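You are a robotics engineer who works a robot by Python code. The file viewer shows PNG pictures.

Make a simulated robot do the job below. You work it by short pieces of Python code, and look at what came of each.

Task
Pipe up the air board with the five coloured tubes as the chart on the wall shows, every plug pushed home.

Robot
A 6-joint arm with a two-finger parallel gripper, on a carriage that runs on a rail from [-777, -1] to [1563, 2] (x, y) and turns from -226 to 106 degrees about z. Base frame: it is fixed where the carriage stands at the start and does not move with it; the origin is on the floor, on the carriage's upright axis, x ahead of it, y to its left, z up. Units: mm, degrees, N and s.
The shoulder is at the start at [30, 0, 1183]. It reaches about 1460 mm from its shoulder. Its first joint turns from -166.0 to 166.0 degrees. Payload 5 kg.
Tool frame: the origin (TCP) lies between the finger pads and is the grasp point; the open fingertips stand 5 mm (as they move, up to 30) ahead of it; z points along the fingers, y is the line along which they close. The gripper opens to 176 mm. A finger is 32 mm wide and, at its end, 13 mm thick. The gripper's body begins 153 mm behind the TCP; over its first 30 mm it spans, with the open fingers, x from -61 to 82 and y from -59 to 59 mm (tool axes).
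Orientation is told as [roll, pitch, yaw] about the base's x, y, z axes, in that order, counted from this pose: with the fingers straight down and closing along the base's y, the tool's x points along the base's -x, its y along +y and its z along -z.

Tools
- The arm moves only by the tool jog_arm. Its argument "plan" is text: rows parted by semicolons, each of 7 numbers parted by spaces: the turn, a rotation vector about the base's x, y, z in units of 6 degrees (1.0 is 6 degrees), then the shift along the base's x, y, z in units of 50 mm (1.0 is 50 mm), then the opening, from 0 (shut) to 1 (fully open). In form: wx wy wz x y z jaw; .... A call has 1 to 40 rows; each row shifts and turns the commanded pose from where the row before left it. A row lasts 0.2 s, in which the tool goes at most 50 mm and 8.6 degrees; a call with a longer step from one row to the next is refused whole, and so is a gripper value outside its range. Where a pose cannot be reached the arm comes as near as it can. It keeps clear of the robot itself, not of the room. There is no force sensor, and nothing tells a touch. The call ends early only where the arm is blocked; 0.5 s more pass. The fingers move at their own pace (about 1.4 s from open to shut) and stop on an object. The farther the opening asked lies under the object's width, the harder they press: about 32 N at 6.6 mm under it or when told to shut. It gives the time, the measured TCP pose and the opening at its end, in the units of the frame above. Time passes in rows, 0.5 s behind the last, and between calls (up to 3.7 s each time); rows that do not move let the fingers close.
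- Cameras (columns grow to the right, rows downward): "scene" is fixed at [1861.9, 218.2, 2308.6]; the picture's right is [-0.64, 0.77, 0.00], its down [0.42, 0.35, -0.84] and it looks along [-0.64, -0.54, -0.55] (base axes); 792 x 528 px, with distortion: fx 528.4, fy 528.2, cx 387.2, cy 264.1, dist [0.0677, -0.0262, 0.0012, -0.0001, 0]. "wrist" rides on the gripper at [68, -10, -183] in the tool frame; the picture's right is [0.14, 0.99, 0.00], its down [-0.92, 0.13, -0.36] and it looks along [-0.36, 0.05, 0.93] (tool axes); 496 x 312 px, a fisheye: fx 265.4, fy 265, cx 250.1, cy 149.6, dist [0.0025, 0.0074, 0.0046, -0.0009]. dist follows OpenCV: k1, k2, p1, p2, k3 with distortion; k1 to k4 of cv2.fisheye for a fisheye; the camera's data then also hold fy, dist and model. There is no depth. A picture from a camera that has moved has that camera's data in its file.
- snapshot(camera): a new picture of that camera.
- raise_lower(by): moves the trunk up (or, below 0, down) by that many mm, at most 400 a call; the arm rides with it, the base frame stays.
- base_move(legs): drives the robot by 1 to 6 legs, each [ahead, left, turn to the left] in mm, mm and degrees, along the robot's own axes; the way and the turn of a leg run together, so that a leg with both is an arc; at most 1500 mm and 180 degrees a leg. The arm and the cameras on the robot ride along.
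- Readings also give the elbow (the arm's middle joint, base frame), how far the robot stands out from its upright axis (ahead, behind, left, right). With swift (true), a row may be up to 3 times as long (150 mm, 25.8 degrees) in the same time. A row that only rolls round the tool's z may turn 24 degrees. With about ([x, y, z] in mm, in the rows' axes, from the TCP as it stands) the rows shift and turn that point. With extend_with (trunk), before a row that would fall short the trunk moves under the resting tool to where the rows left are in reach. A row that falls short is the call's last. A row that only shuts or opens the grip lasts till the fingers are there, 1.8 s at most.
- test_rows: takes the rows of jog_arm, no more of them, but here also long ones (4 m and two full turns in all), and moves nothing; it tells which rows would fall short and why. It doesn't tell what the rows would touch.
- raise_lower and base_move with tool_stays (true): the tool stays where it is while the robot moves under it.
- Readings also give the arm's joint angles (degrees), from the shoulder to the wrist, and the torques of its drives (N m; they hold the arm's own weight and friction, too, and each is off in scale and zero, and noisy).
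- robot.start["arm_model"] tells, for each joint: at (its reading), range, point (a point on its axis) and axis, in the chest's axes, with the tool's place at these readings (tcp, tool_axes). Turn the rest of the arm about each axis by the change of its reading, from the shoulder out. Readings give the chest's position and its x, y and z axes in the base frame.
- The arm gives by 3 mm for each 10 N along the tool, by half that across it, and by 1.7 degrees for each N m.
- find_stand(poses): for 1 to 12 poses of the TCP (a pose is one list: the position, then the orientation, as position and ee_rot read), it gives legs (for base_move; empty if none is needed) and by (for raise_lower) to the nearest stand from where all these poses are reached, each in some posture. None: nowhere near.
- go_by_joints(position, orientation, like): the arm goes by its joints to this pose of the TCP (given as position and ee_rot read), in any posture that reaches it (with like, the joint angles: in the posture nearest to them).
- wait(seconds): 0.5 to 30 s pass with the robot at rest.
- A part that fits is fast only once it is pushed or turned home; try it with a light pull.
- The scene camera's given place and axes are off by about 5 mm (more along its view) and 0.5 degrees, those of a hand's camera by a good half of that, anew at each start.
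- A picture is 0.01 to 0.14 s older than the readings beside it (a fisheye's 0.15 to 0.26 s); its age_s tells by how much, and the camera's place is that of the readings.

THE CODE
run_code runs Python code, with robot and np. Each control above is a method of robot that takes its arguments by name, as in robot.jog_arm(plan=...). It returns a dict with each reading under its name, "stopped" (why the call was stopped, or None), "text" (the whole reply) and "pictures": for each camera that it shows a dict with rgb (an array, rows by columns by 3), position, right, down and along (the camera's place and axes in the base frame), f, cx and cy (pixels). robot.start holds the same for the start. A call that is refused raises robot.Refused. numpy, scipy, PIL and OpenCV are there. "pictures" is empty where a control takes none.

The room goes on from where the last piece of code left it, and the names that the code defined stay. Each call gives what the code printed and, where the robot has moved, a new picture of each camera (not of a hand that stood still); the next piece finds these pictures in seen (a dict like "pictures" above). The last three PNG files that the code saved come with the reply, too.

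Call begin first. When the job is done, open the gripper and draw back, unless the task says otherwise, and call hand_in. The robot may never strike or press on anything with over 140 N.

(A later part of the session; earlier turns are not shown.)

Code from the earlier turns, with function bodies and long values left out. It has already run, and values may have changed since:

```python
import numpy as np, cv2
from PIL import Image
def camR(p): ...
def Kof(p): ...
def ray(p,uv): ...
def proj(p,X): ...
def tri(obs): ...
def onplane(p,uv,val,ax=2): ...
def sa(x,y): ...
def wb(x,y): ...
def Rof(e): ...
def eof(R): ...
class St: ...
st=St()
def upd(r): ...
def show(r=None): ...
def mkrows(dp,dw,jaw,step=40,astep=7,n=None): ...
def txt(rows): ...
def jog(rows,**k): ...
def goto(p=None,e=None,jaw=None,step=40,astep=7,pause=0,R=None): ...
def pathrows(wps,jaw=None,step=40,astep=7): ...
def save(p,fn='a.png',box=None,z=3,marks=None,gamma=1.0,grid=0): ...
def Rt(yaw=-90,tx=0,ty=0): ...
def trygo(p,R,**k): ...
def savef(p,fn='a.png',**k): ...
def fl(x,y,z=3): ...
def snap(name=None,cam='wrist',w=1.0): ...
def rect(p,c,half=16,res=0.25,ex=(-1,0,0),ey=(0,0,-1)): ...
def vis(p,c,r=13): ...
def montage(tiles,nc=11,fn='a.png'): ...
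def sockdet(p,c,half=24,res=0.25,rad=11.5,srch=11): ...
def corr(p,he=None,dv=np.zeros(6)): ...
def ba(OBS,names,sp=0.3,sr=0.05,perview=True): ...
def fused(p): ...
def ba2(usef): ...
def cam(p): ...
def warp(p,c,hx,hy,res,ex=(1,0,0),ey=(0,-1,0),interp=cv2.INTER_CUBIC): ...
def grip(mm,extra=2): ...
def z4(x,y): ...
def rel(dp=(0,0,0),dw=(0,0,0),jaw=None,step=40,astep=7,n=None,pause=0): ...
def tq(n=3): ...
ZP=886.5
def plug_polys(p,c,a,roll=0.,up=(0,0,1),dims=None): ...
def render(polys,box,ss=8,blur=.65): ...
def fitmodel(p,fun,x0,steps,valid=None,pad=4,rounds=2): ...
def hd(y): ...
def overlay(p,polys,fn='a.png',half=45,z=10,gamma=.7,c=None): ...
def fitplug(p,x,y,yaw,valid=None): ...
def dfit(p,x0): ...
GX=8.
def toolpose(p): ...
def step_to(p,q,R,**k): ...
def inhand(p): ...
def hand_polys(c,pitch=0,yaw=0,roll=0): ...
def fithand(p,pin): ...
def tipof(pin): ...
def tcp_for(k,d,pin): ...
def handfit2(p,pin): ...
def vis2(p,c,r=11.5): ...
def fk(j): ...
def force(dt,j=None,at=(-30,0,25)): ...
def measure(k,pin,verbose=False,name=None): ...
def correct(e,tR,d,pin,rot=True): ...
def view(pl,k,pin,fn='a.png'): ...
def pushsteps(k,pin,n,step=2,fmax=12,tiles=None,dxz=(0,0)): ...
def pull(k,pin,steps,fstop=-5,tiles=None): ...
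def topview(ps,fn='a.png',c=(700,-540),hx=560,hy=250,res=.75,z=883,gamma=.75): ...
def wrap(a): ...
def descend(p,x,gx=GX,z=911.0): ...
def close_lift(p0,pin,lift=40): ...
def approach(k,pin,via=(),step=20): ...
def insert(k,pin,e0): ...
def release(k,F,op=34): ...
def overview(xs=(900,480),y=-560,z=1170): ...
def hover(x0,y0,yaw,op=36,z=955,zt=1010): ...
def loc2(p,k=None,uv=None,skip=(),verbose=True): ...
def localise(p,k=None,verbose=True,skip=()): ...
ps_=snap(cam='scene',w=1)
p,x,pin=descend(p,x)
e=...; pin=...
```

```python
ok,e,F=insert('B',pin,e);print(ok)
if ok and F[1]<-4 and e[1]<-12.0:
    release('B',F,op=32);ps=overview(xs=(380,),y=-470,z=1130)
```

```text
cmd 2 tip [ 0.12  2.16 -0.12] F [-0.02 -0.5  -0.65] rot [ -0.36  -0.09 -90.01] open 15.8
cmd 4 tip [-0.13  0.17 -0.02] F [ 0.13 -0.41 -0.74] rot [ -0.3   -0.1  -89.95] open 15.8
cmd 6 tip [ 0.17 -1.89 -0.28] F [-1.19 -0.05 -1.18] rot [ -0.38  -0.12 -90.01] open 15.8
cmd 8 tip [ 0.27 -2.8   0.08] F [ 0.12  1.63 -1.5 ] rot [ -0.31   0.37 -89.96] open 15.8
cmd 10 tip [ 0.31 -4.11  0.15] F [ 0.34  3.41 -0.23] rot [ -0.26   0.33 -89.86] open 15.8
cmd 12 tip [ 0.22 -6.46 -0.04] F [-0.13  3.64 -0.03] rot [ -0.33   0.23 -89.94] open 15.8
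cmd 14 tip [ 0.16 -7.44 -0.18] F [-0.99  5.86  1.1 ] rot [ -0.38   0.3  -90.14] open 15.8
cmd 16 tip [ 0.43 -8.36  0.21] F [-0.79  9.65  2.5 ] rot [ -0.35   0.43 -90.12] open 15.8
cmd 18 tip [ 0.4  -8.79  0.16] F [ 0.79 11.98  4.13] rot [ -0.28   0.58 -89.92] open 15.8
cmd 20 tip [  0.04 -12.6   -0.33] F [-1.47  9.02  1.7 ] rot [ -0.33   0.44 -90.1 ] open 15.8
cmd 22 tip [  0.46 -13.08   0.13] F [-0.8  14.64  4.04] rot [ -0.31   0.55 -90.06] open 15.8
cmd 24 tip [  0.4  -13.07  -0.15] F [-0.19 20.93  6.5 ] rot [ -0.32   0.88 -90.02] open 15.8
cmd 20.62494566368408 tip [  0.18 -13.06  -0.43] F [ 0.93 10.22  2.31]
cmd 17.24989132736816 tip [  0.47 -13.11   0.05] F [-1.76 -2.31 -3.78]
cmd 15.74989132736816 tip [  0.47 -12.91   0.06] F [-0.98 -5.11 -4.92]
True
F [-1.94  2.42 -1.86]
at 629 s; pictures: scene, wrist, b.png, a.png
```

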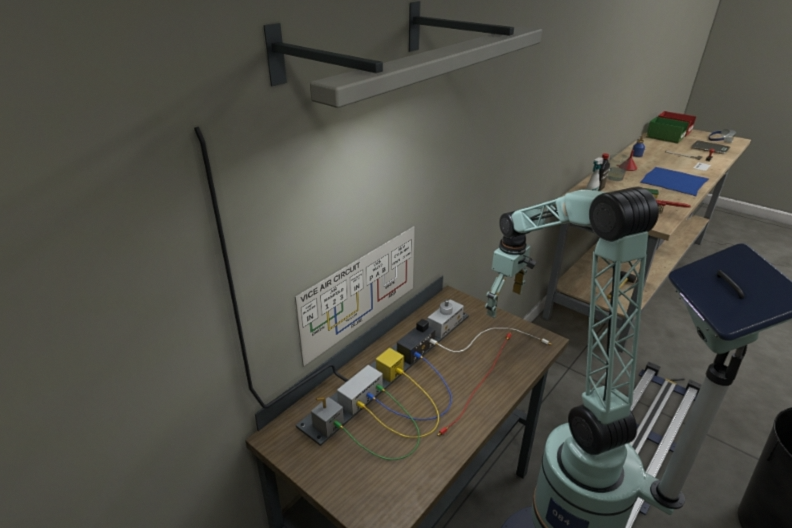

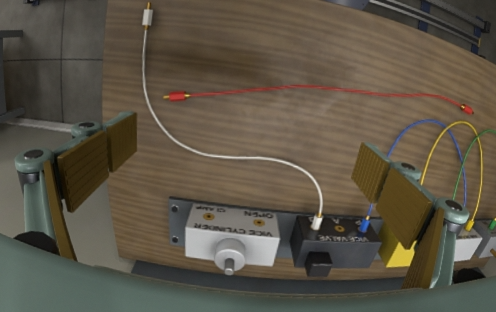

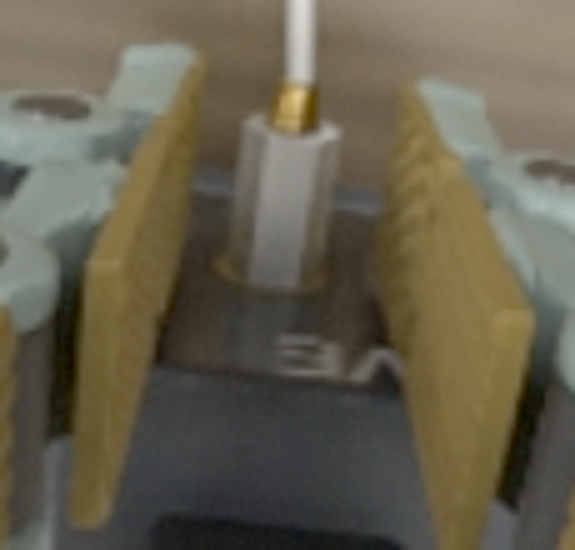

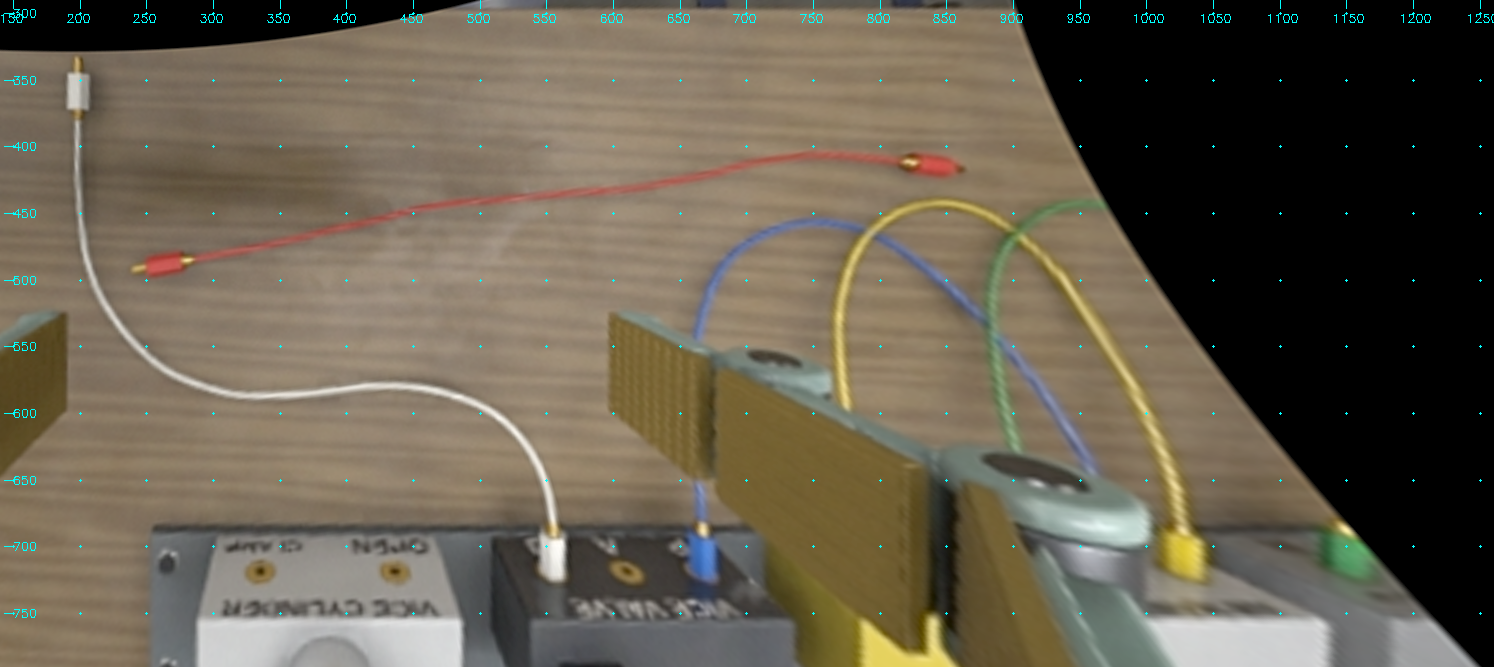

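```python
jog(pathrows([([280,-420,1060],[0,0,-180]),([210,-380,1020],[0,0,-260])],jaw=36/176,step=30));show()
p,x=hover(198,-358,90,op=36,zt=1000)
p,x,pin=descend(p,x)
if abs(pin[1]-.5)<2.5 and 22.8<pin[2] and abs(pin[0]+GX)<2.5:
    pin=close_lift(p,pin);Image.open('a.png').save('b.png')
    jog(pathrows([([200,-400,1070],[0,0,-230]),([160,-510,1060],[0,0,-180]),([250,-570,1000],[0,0,-130])],step=15,astep=5));show()
```

```text
t 634.5 p [209.5, -379.1, 1019.4] e [-0.3, 0.3, 100.1] open 35.3 j [138.1, 15.4, 0.0, 122.0, 0.6, 42.7, 121.5] stop None
hover fit [ 198.06 -360.     90.  ] 12.30227141683855 [138.8, 20.1, 0.0, 125.1, -0.9, 34.7, 131.9]
fit [ 198.16 -359.71   90.55] 15.853214156612864 [ 197.4  -369.29  923.39] [ 0.17  0.06 89.73]
fit [ 198.13 -358.84   90.51] 18.211251420108773 [ 198.79 -367.14  911.01] [-0.06 -0.01 90.71] in tool [-8.31  0.58 24.51] F [-0.09 -0.18  0.36]
opening 15.8
closed (array([-8.25,  1.09, 24.51]), np.float64(1.305327328401738), np.float64(21.81427345864522))
lifted [ 0.49  0.81 24.51] 0.2857562509963597 18.243187898698967 opening 15.8
t 651.9 p [251.2, -569.7, 1000.6] e [-0.1, 0.1, -130.0] open 15.8 j [123.6, 24.8, 0.0, 108.9, 0.1, 46.4, 6.4] stop None
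at 652 s; pictures: scene, wrist, c.png, a.png, b.png
```

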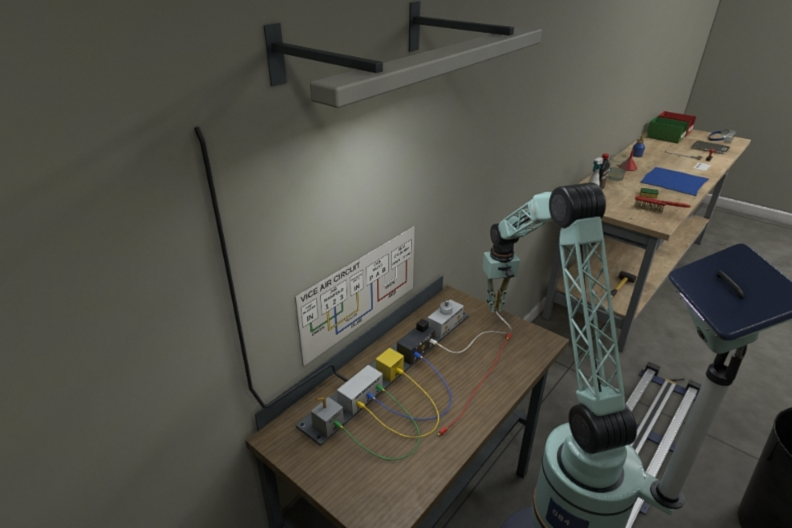

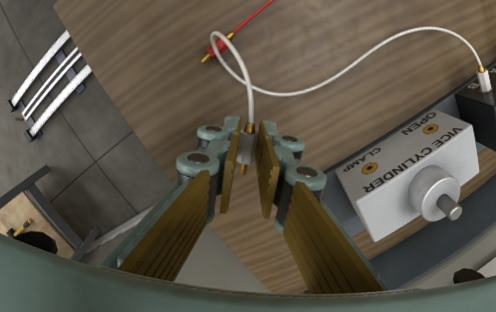

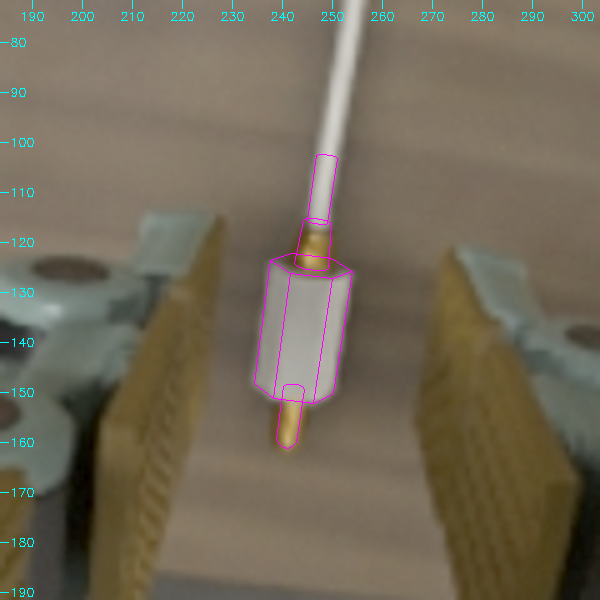

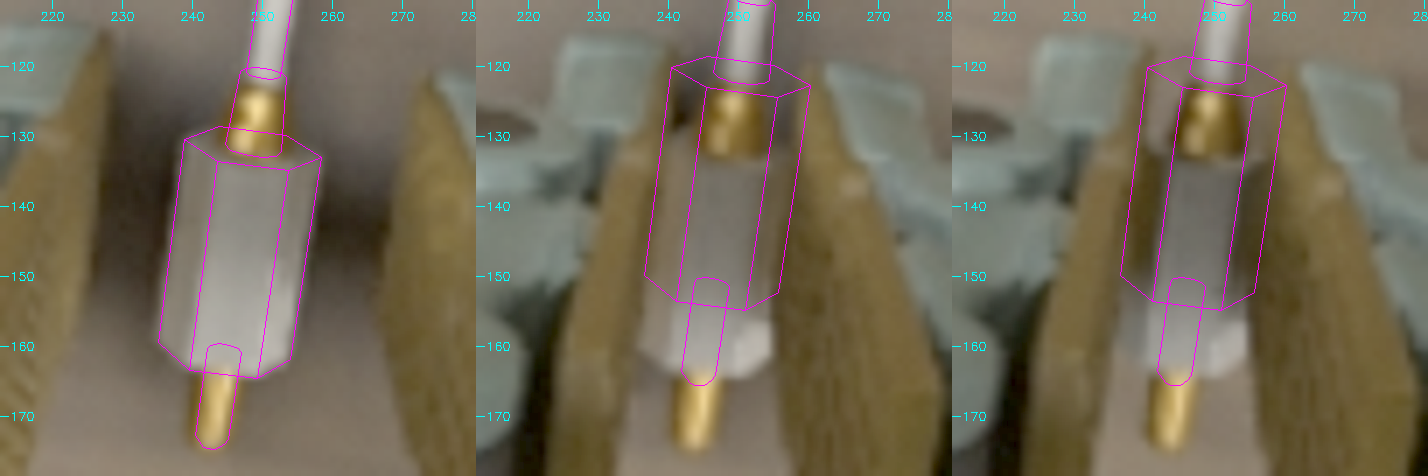

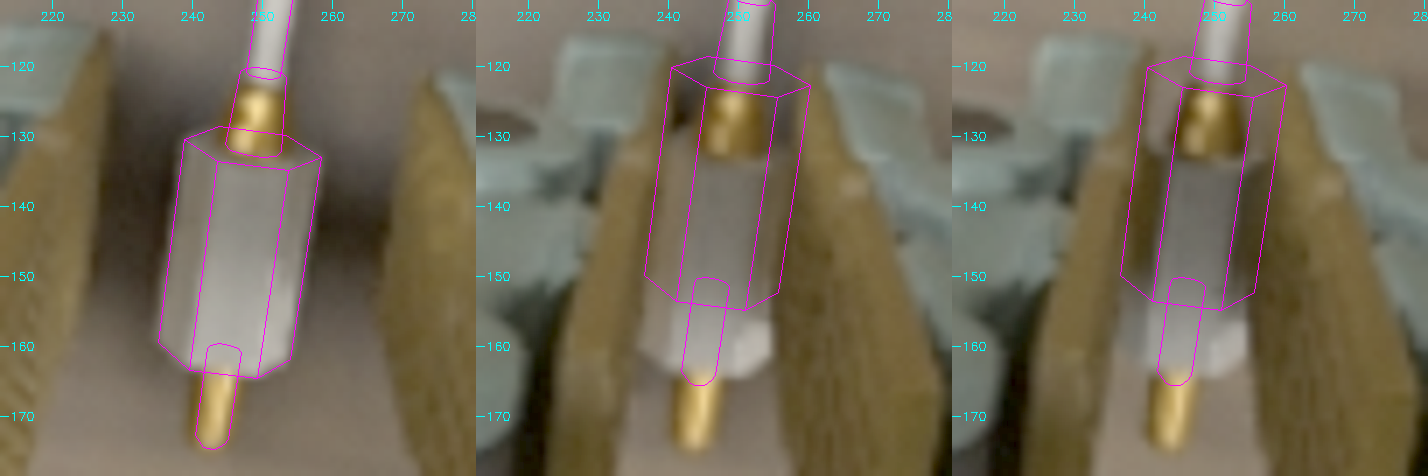

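```python
pin=np.array([-8.3,0.8,24.5])
jog(pathrows([([140,-540,1000],[0,0,-165]),([70,-520,975],[0,0,-180])],step=12,astep=4));show();print(st.last['joint torques'])
ps_=snap(cam='scene',w=1);save(ps_,'a.png',box=(400,270,580,400),z=7,gamma=.8);
```

```text
t 655.8 p [67.7, -519.8, 973.5] e [-0.2, 0.0, -180.0] open 15.8 j [137.1, 31.8, 0.0, 99.3, -0.1, 49.0, 43.0] stop None
[0.17, -46.02, 0.6, -14.94, 0.3, 0.2, -0.18]
at 657 s; pictures: scene, wrist, a.png
```

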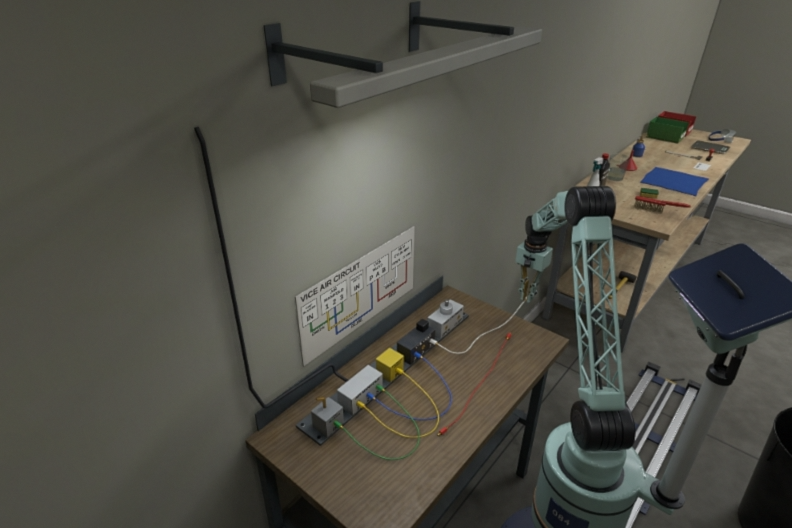

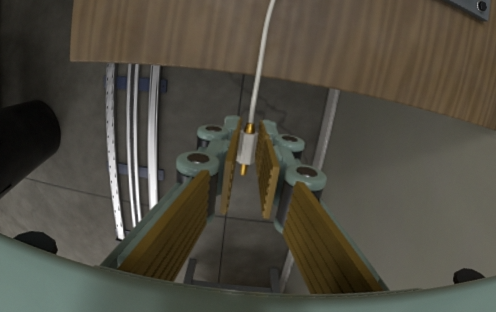

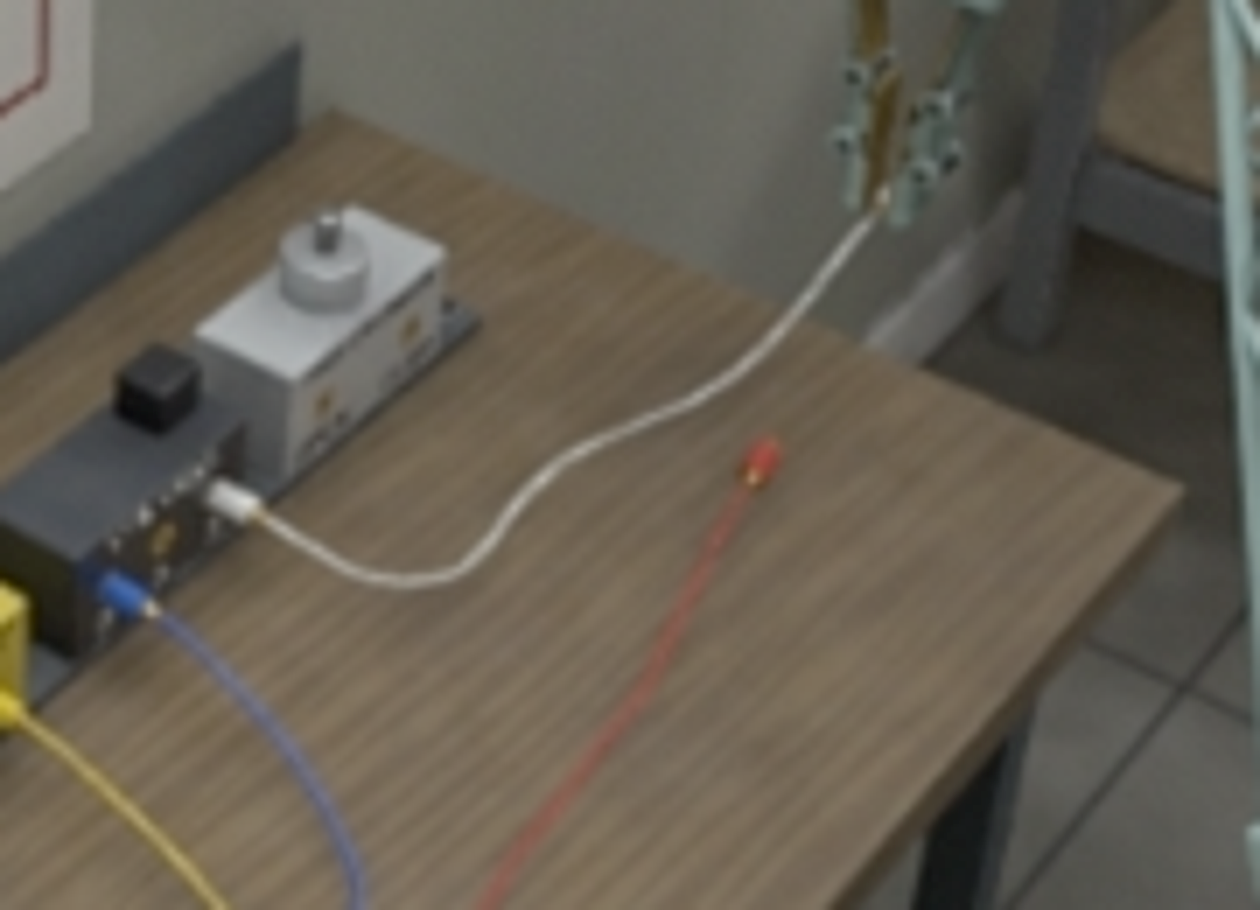

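```python
jog(pathrows([([75,-480,985],[0,0,-125]),([170,-500,985],[0,0,-105])],step=10,astep=4));show();print(st.last['joint torques'])
ps_=snap(cam='scene',w=1);save(ps_,'a.png',box=(400,270,580,400),z=7,gamma=.8);
```

```text
t 662.0 p [172.4, -499.9, 985.3] e [0.1, -0.1, -105.1] open 15.8 j [132.5, 25.1, 0.0, 110.6, 0.2, 44.3, -27.5] stop None
[0.81, -40.45, -0.05, -13.52, -0.05, -0.07, 0.07]
at 663 s; pictures: scene, wrist, a.png
```

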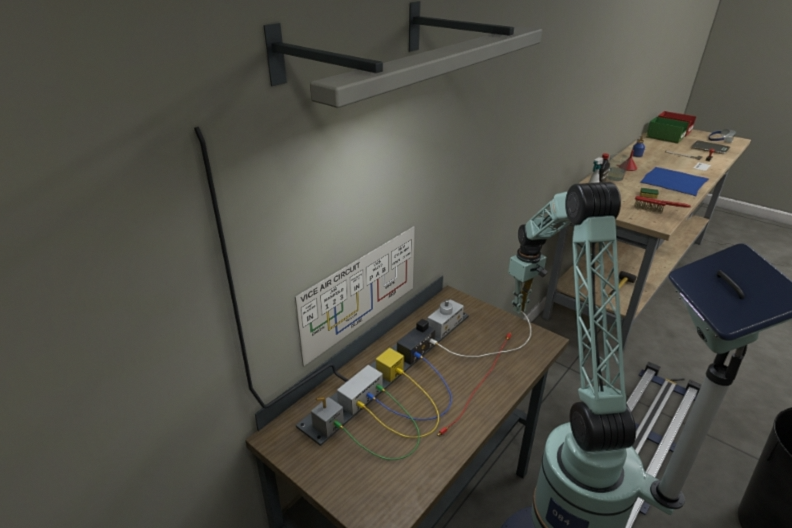

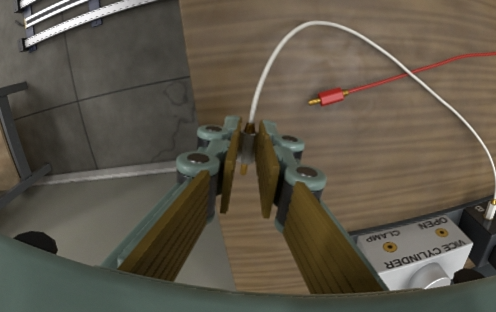

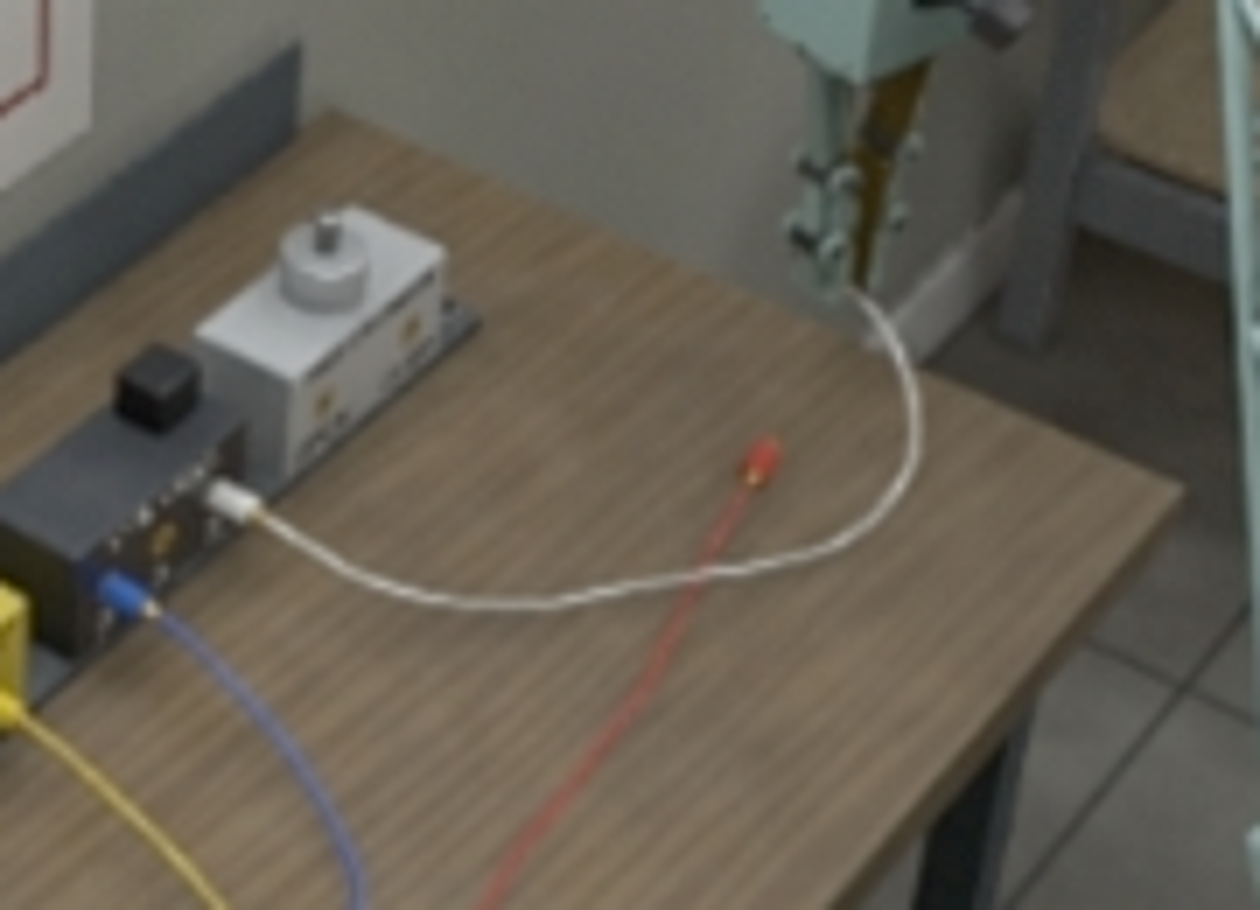

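```python
e,tR,pl=approach('OP',pin,[([380,-580,975],[0,0,-90])],step=14)
```

```text
opening 15.8
loc ['A', 'CL', 'OP'] dropped [] d [-0.6   0.46 -0.05  0.04  0.02 -0.02] res [ 0.03 -0.04  0.02 -0.07 -0.08  0.11]
tip-socket [-1.07 17.72 -2.52] rot [ -0.19   0.14 -89.88]
tip-socket [0.4  9.24 0.68] rot [ -0.24   0.16 -89.9 ]
loc ['A', 'CL', 'OP'] dropped [] d [-0.17  0.31 -0.24  0.04  0.03  0.01] res [ 0.   -0.05  0.01 -0.05 -0.02  0.1 ]
tip-socket [-0.13  4.03  0.52] rot [ -0.18   0.1  -89.9 ]
at 673 s; pictures: scene, wrist, a.png
```

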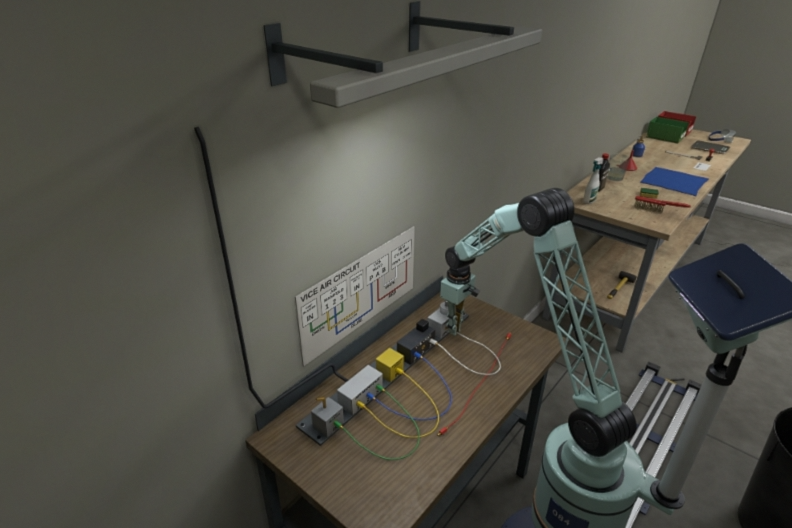

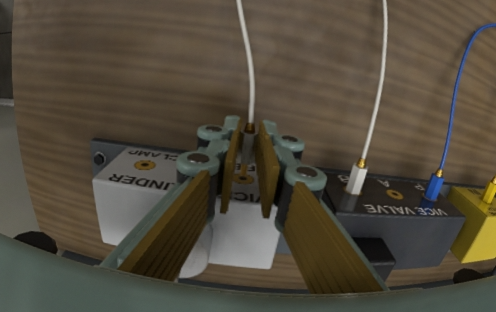

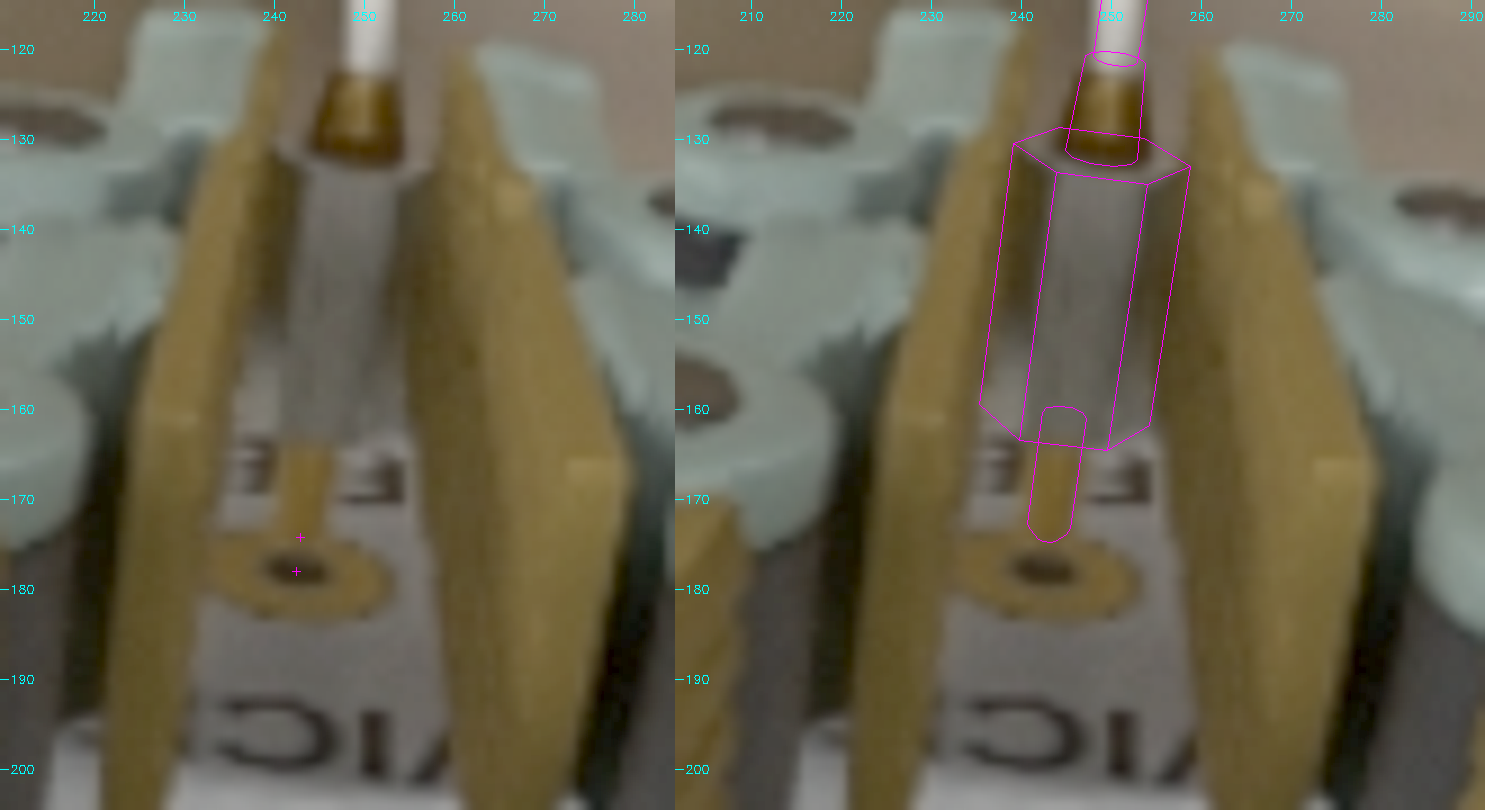

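```python
ok,e,F=insert('OP',pin,e);print(ok)
if ok and F[1]<-4 and e[1]<-12.0:
    release('OP',F,op=32);ps=overview(xs=(520,),y=-500,z=1150)
```

```text
cmd 2 tip [-0.38  1.89 -0.41] F [ 0.06  0.02 -0.24] rot [ -0.2    0.13 -89.89] open 15.8
cmd 4 tip [-0.64 -0.29 -0.29] F [-0.32 -0.14  0.14] rot [ -0.2    0.12 -89.89] open 15.8
cmd 6 tip [ 0.25 -1.43 -0.3 ] F [ 0.09 -0.05 -0.08] rot [ -0.2    0.08 -89.87] open 15.8
cmd 8 tip [ 0.18 -3.6  -0.78] F [0.6  2.58 0.31] rot [ -0.14   0.19 -89.89] open 15.8
cmd 10 tip [ 0.1  -5.77 -0.76] F [1.16 3.07 0.53] rot [ -0.1    0.25 -89.81] open 15.8
cmd 12 tip [ 0.09 -6.9  -0.74] F [ 2.87  4.02 -1.82] rot [ -0.01   0.37 -89.72] open 15.8
cmd 14 tip [ 0.19 -8.4  -0.74] F [3.93 8.89 1.83] rot [ -0.08   0.51 -89.69] open 15.8
cmd 16 tip [ 0.17 -8.92 -0.55] F [ 4.11 10.82  0.7 ] rot [ -0.08   0.69 -89.72] open 15.8
cmd 18 tip [  0.17 -11.29  -0.6 ] F [2.33 9.54 0.95] rot [ -0.14   0.47 -89.84] open 15.8
cmd 20 tip [  0.16 -13.4   -0.67] F [ 2.22 10.42  2.79] rot [ -0.17   0.52 -89.88] open 15.8
cmd 22 tip [  0.05 -13.49  -0.9 ] F [ 2.34 15.04  5.37] rot [ -0.07   0.74 -89.88] open 15.8
cmd 24 tip [  0.08 -13.59  -0.91] F [ 0.63 21.09  6.43] rot [ -0.12   1.   -89.97] open 15.8
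cmd 20.59839012437728 tip [  0.17 -13.49  -0.74] F [ 1.33 10.99  2.72]
cmd 17.196780248754557 tip [  0.13 -13.5   -0.85] F [ 0.47  1.02 -3.01]
cmd 15.696780248754557 tip [  0.05 -13.49  -0.69] F [ 1.77 -5.61 -3.76]
True
F [ 0.78  0.27 -3.07]
at 706 s; pictures: scene, wrist, b.png, a.png
```

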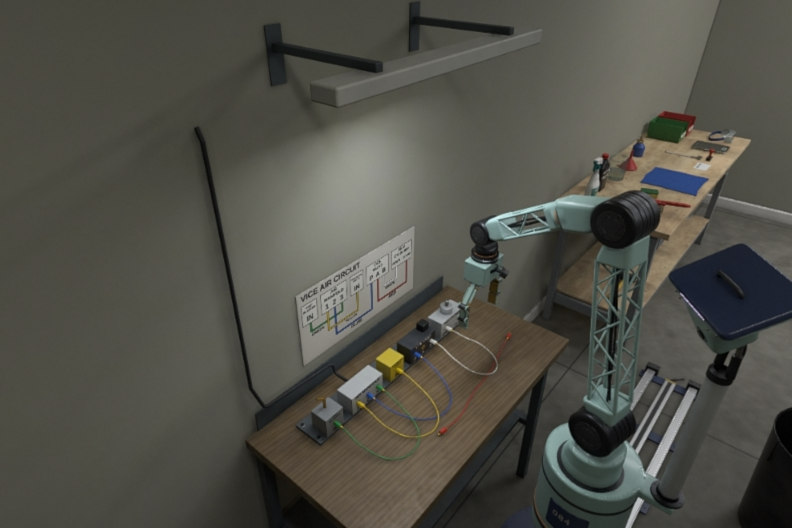

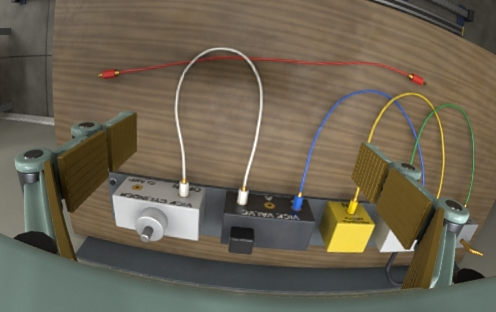

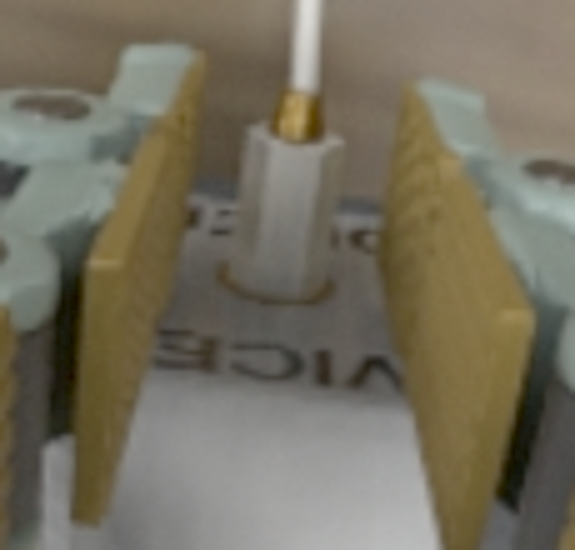

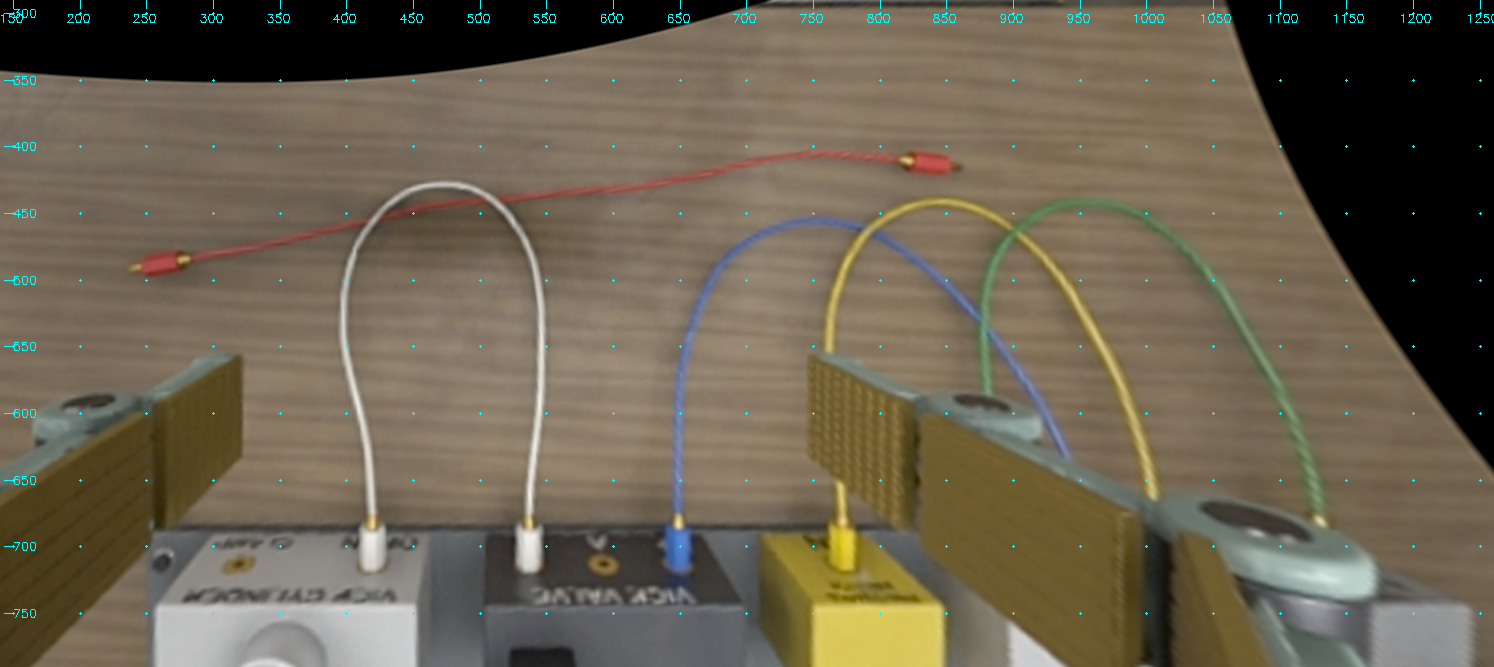

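```python
_fithand=fithand
def fithand(p,pin):
    q,yw,c=_fithand(p,pin)
    if abs(q[0]-pin[0])>1.5: print('fit doubtful',q);q=np.array([pin[0],.6,pin[2]])
    return q,yw,c
p,x=hover(261,-487,189,op=36)
p,x,pin=descend(p,x)
if abs(pin[1]-.5)<2.5 and 22.8<pin[2] and abs(pin[0]+GX)<2.5:
    pin=close_lift(p,pin);Image.open('a.png').save('b.png')
    e,tR,pl=approach('CL',pin,[([280,-545,953],[0,0,-130]),([325,-590,955],[0,0,-97])],step=10)
```

```text
hover fit [ 265.56 -487.37  189.66] 9.78701421764415 [125.9, 21.8, 0.0, 121.8, -0.1, 36.1, 45.4]
fit [ 263.28 -488.24  189.33] 10.479577298403331 [ 271.04 -486.    924.02] [  -0.      0.07 -170.57]
fit [ 265.47 -488.3   189.56] 11.540658935914944 [ 272.12 -486.92  910.7 ] [   0.02    0.05 -170.54] in tool [-6.81  0.26 24.2 ] F [-0.14  0.13 -1.27]
opening 16.0
closed (array([-7.01,  0.11, 24.2 ]), np.float64(-1.0267720529482196), np.float64(14.038209410015245))
lifted [-6.88  0.16 24.2 ] -1.1455056896560416 13.29112725263891 opening 16.0
opening 16.0
loc ['A', 'CL'] dropped [] d [-0.1   0.33 -0.32  0.04  0.07  0.07] res [-0.01 -0.05 -0.    0.02]
tip-socket [-0.57 17.61  0.41] rot [ -0.29  -0.18 -90.22]
tip-socket [0.12 8.09 1.2 ] rot [ -0.25  -0.11 -89.88]
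loc ['A', 'CL'] dropped [] d [ 0.19 -0.22 -0.7   0.01  0.06  0.01] res [-0.05 -0.02  0.04  0.02]
tip-socket [-0.1   4.71 -0.2 ] rot [ -0.28  -0.12 -89.91]
at 729 s; pictures: scene, wrist, c.png, b.png, a.png
```

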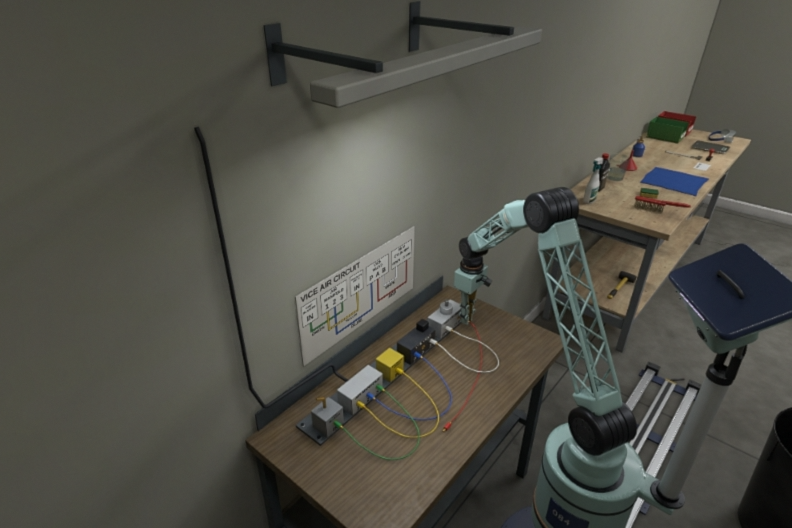

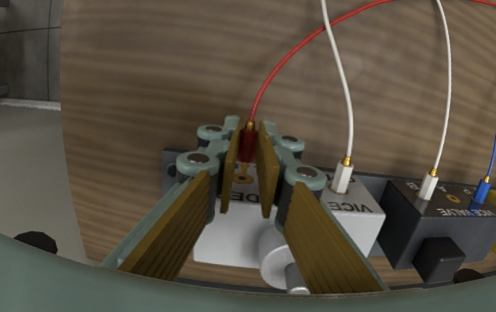

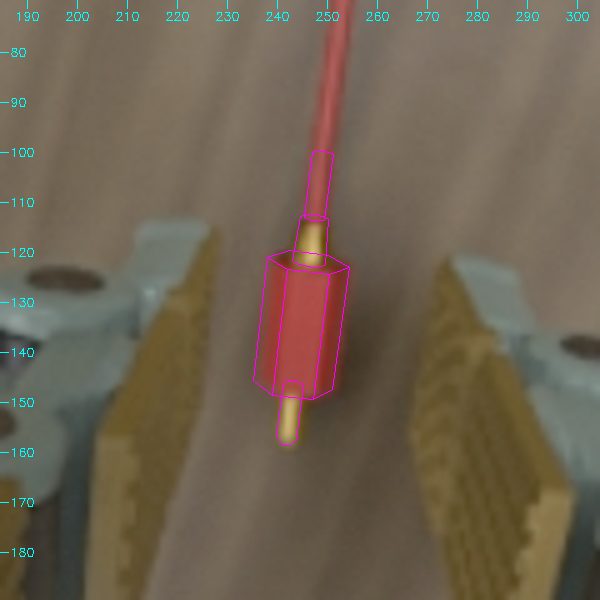

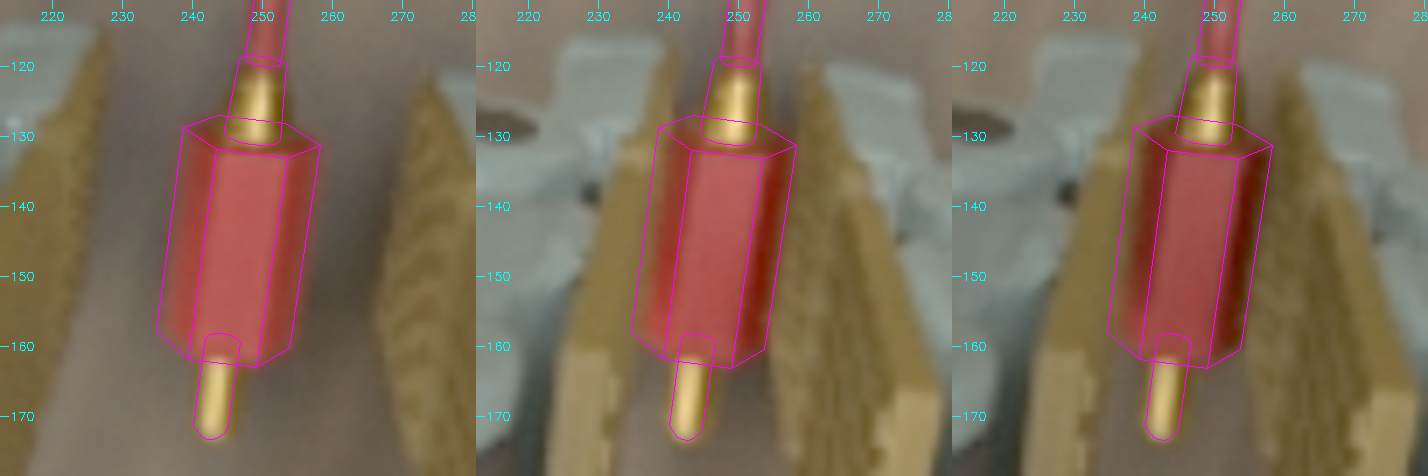

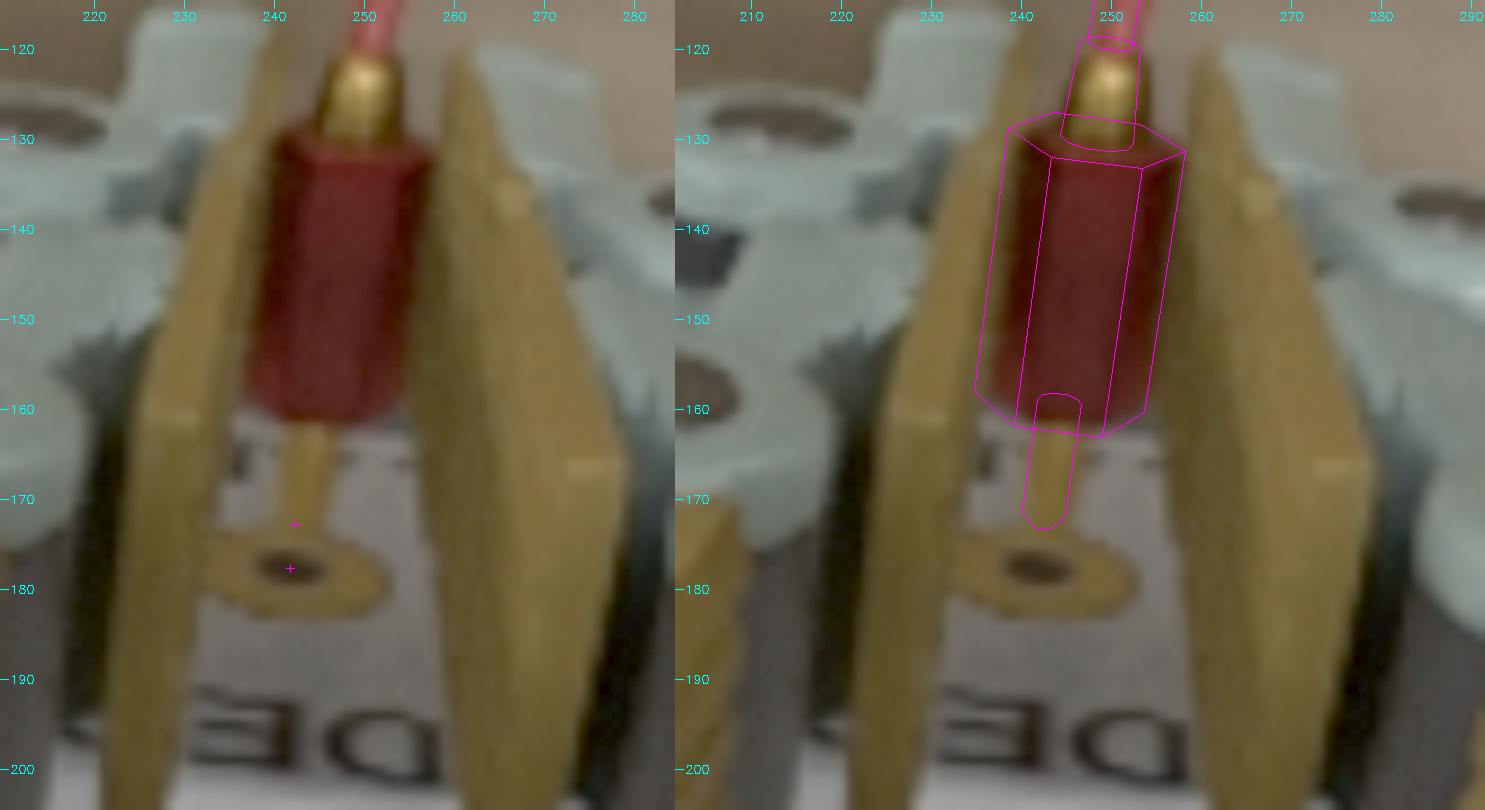

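```python
pin[1]=.5
ok,e,F=insert('CL',pin,e+[.35,0,0]);print(ok)
if ok and F[1]<-4 and e[1]<-12.0:
    release('CL',F,op=32);ps=overview(xs=(680,),y=-490,z=1120)
```

```text
cmd 2 tip [-0.39  3.67  0.23] F [-0.2  -0.15 -0.76] rot [ -0.31  -0.11 -89.95] open 16.0
cmd 4 tip [-0.1   1.11 -0.38] F [ 0.23 -0.37 -0.25] rot [ -0.27  -0.08 -89.89] open 16.0
cmd 6 tip [-0.47 -1.48 -0.27] F [ 0.1  -0.23 -0.9 ] rot [ -0.28  -0.09 -89.92] open 16.0
cmd 8 tip [-0.22 -2.12 -0.47] F [ 0.2  -0.13 -0.47] rot [ -0.2   -0.11 -89.93] open 16.0
cmd 10 tip [ 0.11 -4.43 -1.14] F [0.34 2.91 0.11] rot [ -0.29   0.15 -89.97] open 16.0
cmd 12 tip [ 0.01 -5.8  -1.14] F [-0.71  4.47  0.04] rot [ -0.33   0.15 -90.07] open 16.0
cmd 14 tip [-0.29 -7.97 -0.43] F [-0.99  4.77  0.73] rot [ -0.31   0.11 -90.1 ] open 16.0
cmd 16 tip [ 0.49 -8.91 -0.5 ] F [-1.27  6.7   0.24] rot [ -0.31   0.2  -90.08] open 16.0
cmd 18 tip [ -0.2  -10.41  -0.42] F [-1.04 10.35  2.79] rot [ -0.32   0.29 -90.14] open 16.0
cmd 20 tip [  0.38 -12.41  -0.  ] F [-1.18  8.56  1.84] rot [ -0.3    0.3  -90.12] open 16.0
cmd 22 tip [ -0.24 -14.48  -1.2 ] F [-1.23  9.13  1.9 ] rot [ -0.37   0.34 -90.15] open 16.0
cmd 24 tip [  0.14 -14.08  -1.16] F [-3.32 14.92  3.87] rot [ -0.37   0.56 -90.09] open 16.0
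cmd 26 tip [ -0.11 -14.09  -1.23] F [-0.69 21.36  5.76] rot [ -0.25   0.76 -90.11] open 16.0
cmd 22.55546429736437 tip [ -0.51 -13.9   -1.16] F [-1.34 12.1   2.48]
cmd 19.11092859472874 tip [  0.14 -14.36  -1.07] F [-2.49  2.71 -0.64]
cmd 17.61092859472874 tip [ -0.46 -13.57  -0.66] F [-3.   -1.77 -2.65]
cmd 16.61092859472874 tip [ -0.17 -14.45  -1.13] F [-3.11 -5.72 -4.15]
True
F [-0.72 -0.16 -1.48]
at 766 s; pictures: scene, wrist, b.png, a.png
```

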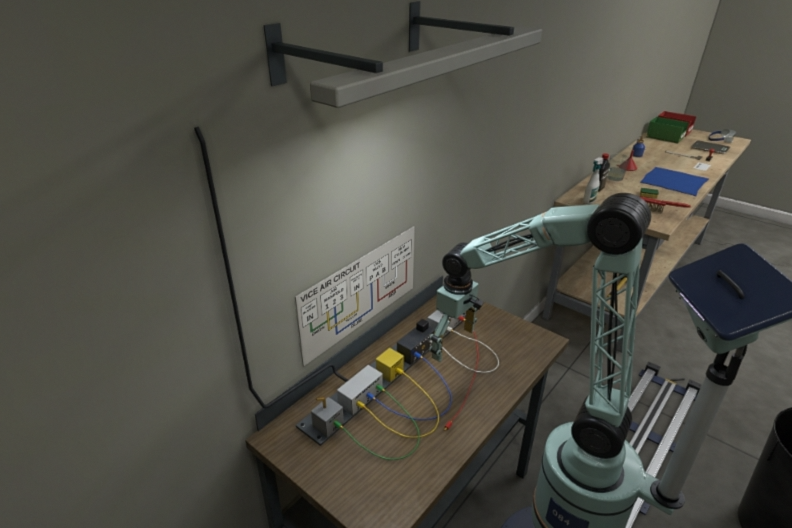

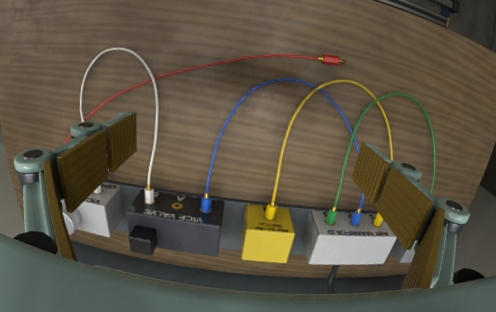

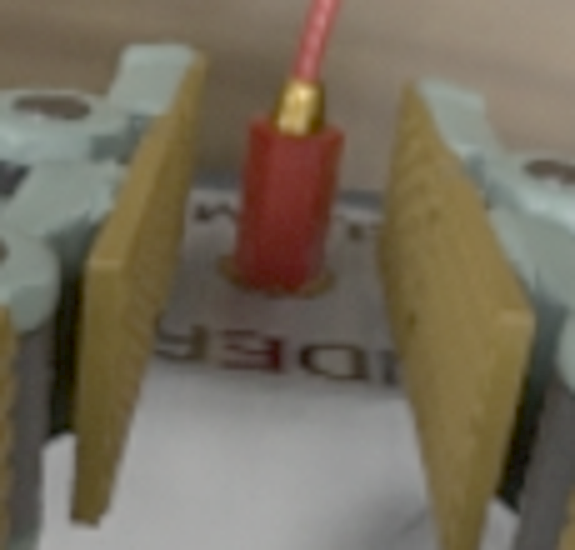

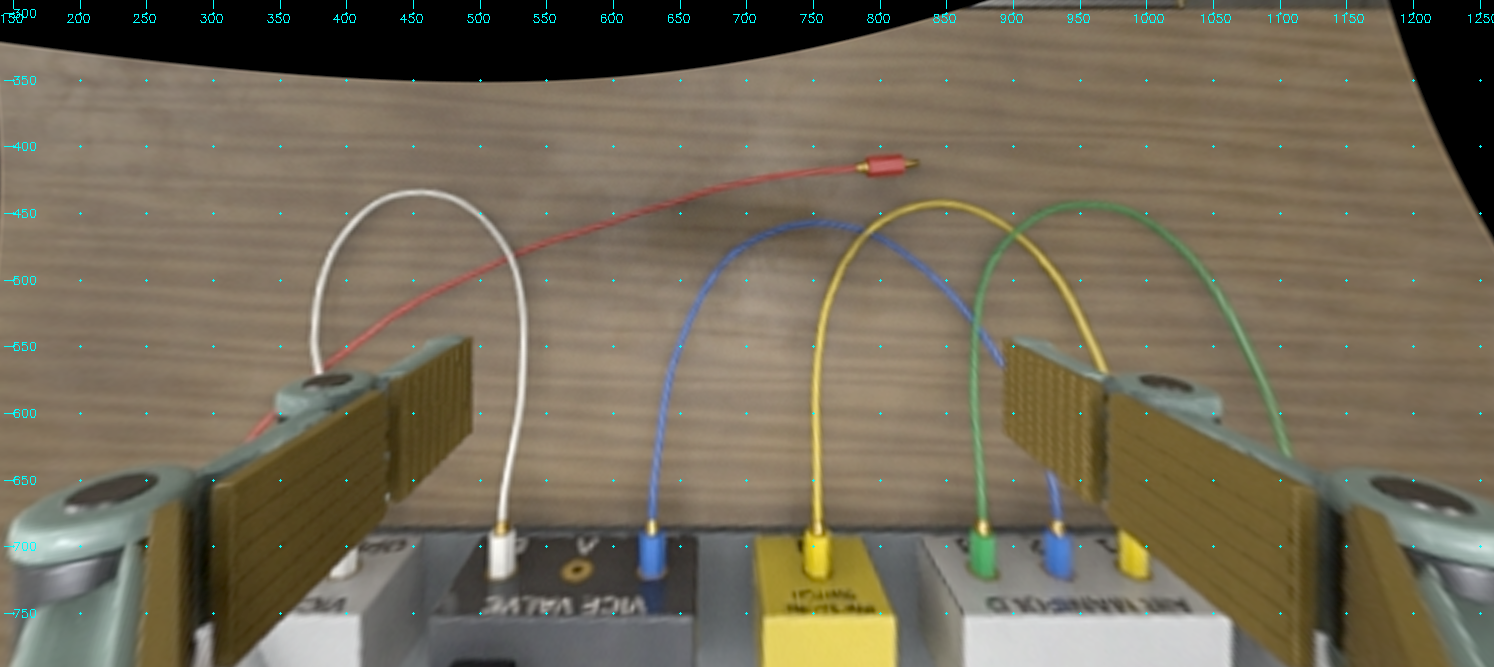

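```python
p,x=hover(804,-414,5,op=26)
p,x,pin=descend(p,x)
if abs(pin[1]-.5)<2.5 and 22.8<pin[2] and abs(pin[0]+GX)<2.5:
    pin=close_lift(p,pin);Image.open('a.png').save('b.png')
    jog(pathrows([([770,-450,980],[0,0,-45]),([670,-525,980],[0,0,-80])],step=12,astep=5))
    e,tR,pl=approach('A',pin,[([590,-580,970],[0,0,-90])],step=10)
```

```text
hover fit [ 801.57 -413.19    4.98] 8.530413730478553 [68.8, 12.4, 0.0, 139.4, -0.4, 28.1, -73.3]
fit [ 802.12 -412.33    5.06] 9.957953788610833 [ 793.85 -412.36  924.53] [-0.04  0.17  4.93]
fit [ 801.52 -411.92    5.27] 9.559898108605017 [ 792.32 -413.62  911.46] [0.01 0.24 4.9 ] in tool [-9.42  0.91 24.92] F [ 0.32 -0.42 -1.  ]
opening 16.0
closed (array([-9.52,  0.77, 24.92]), np.float64(0.29943569096251216), np.float64(11.274464942477591))
lifted [-9.11  0.7  24.92] -0.0745630345044372 14.264603010176314 opening 16.0
opening 16.0
loc ['A'] dropped [] d [-0.49 -0.21  0.1  -0.02  0.04 -0.02] res [-0.02  0.01]
tip-socket [ 0.43 16.51 -0.26] rot [  0.32   0.13 -90.62]
tip-socket [-0.05  9.48 -0.12] rot [ -0.08  -0.19 -89.61]
loc ['A'] dropped [] d [ 0.28 -0.18  0.1  -0.02 -0.02  0.01] res [0.01 0.01]
tip-socket [ 0.05  4.65 -0.41] rot [ -0.07  -0.16 -89.61]
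at 793 s; pictures: scene, wrist, c.png, b.png, a.png
```

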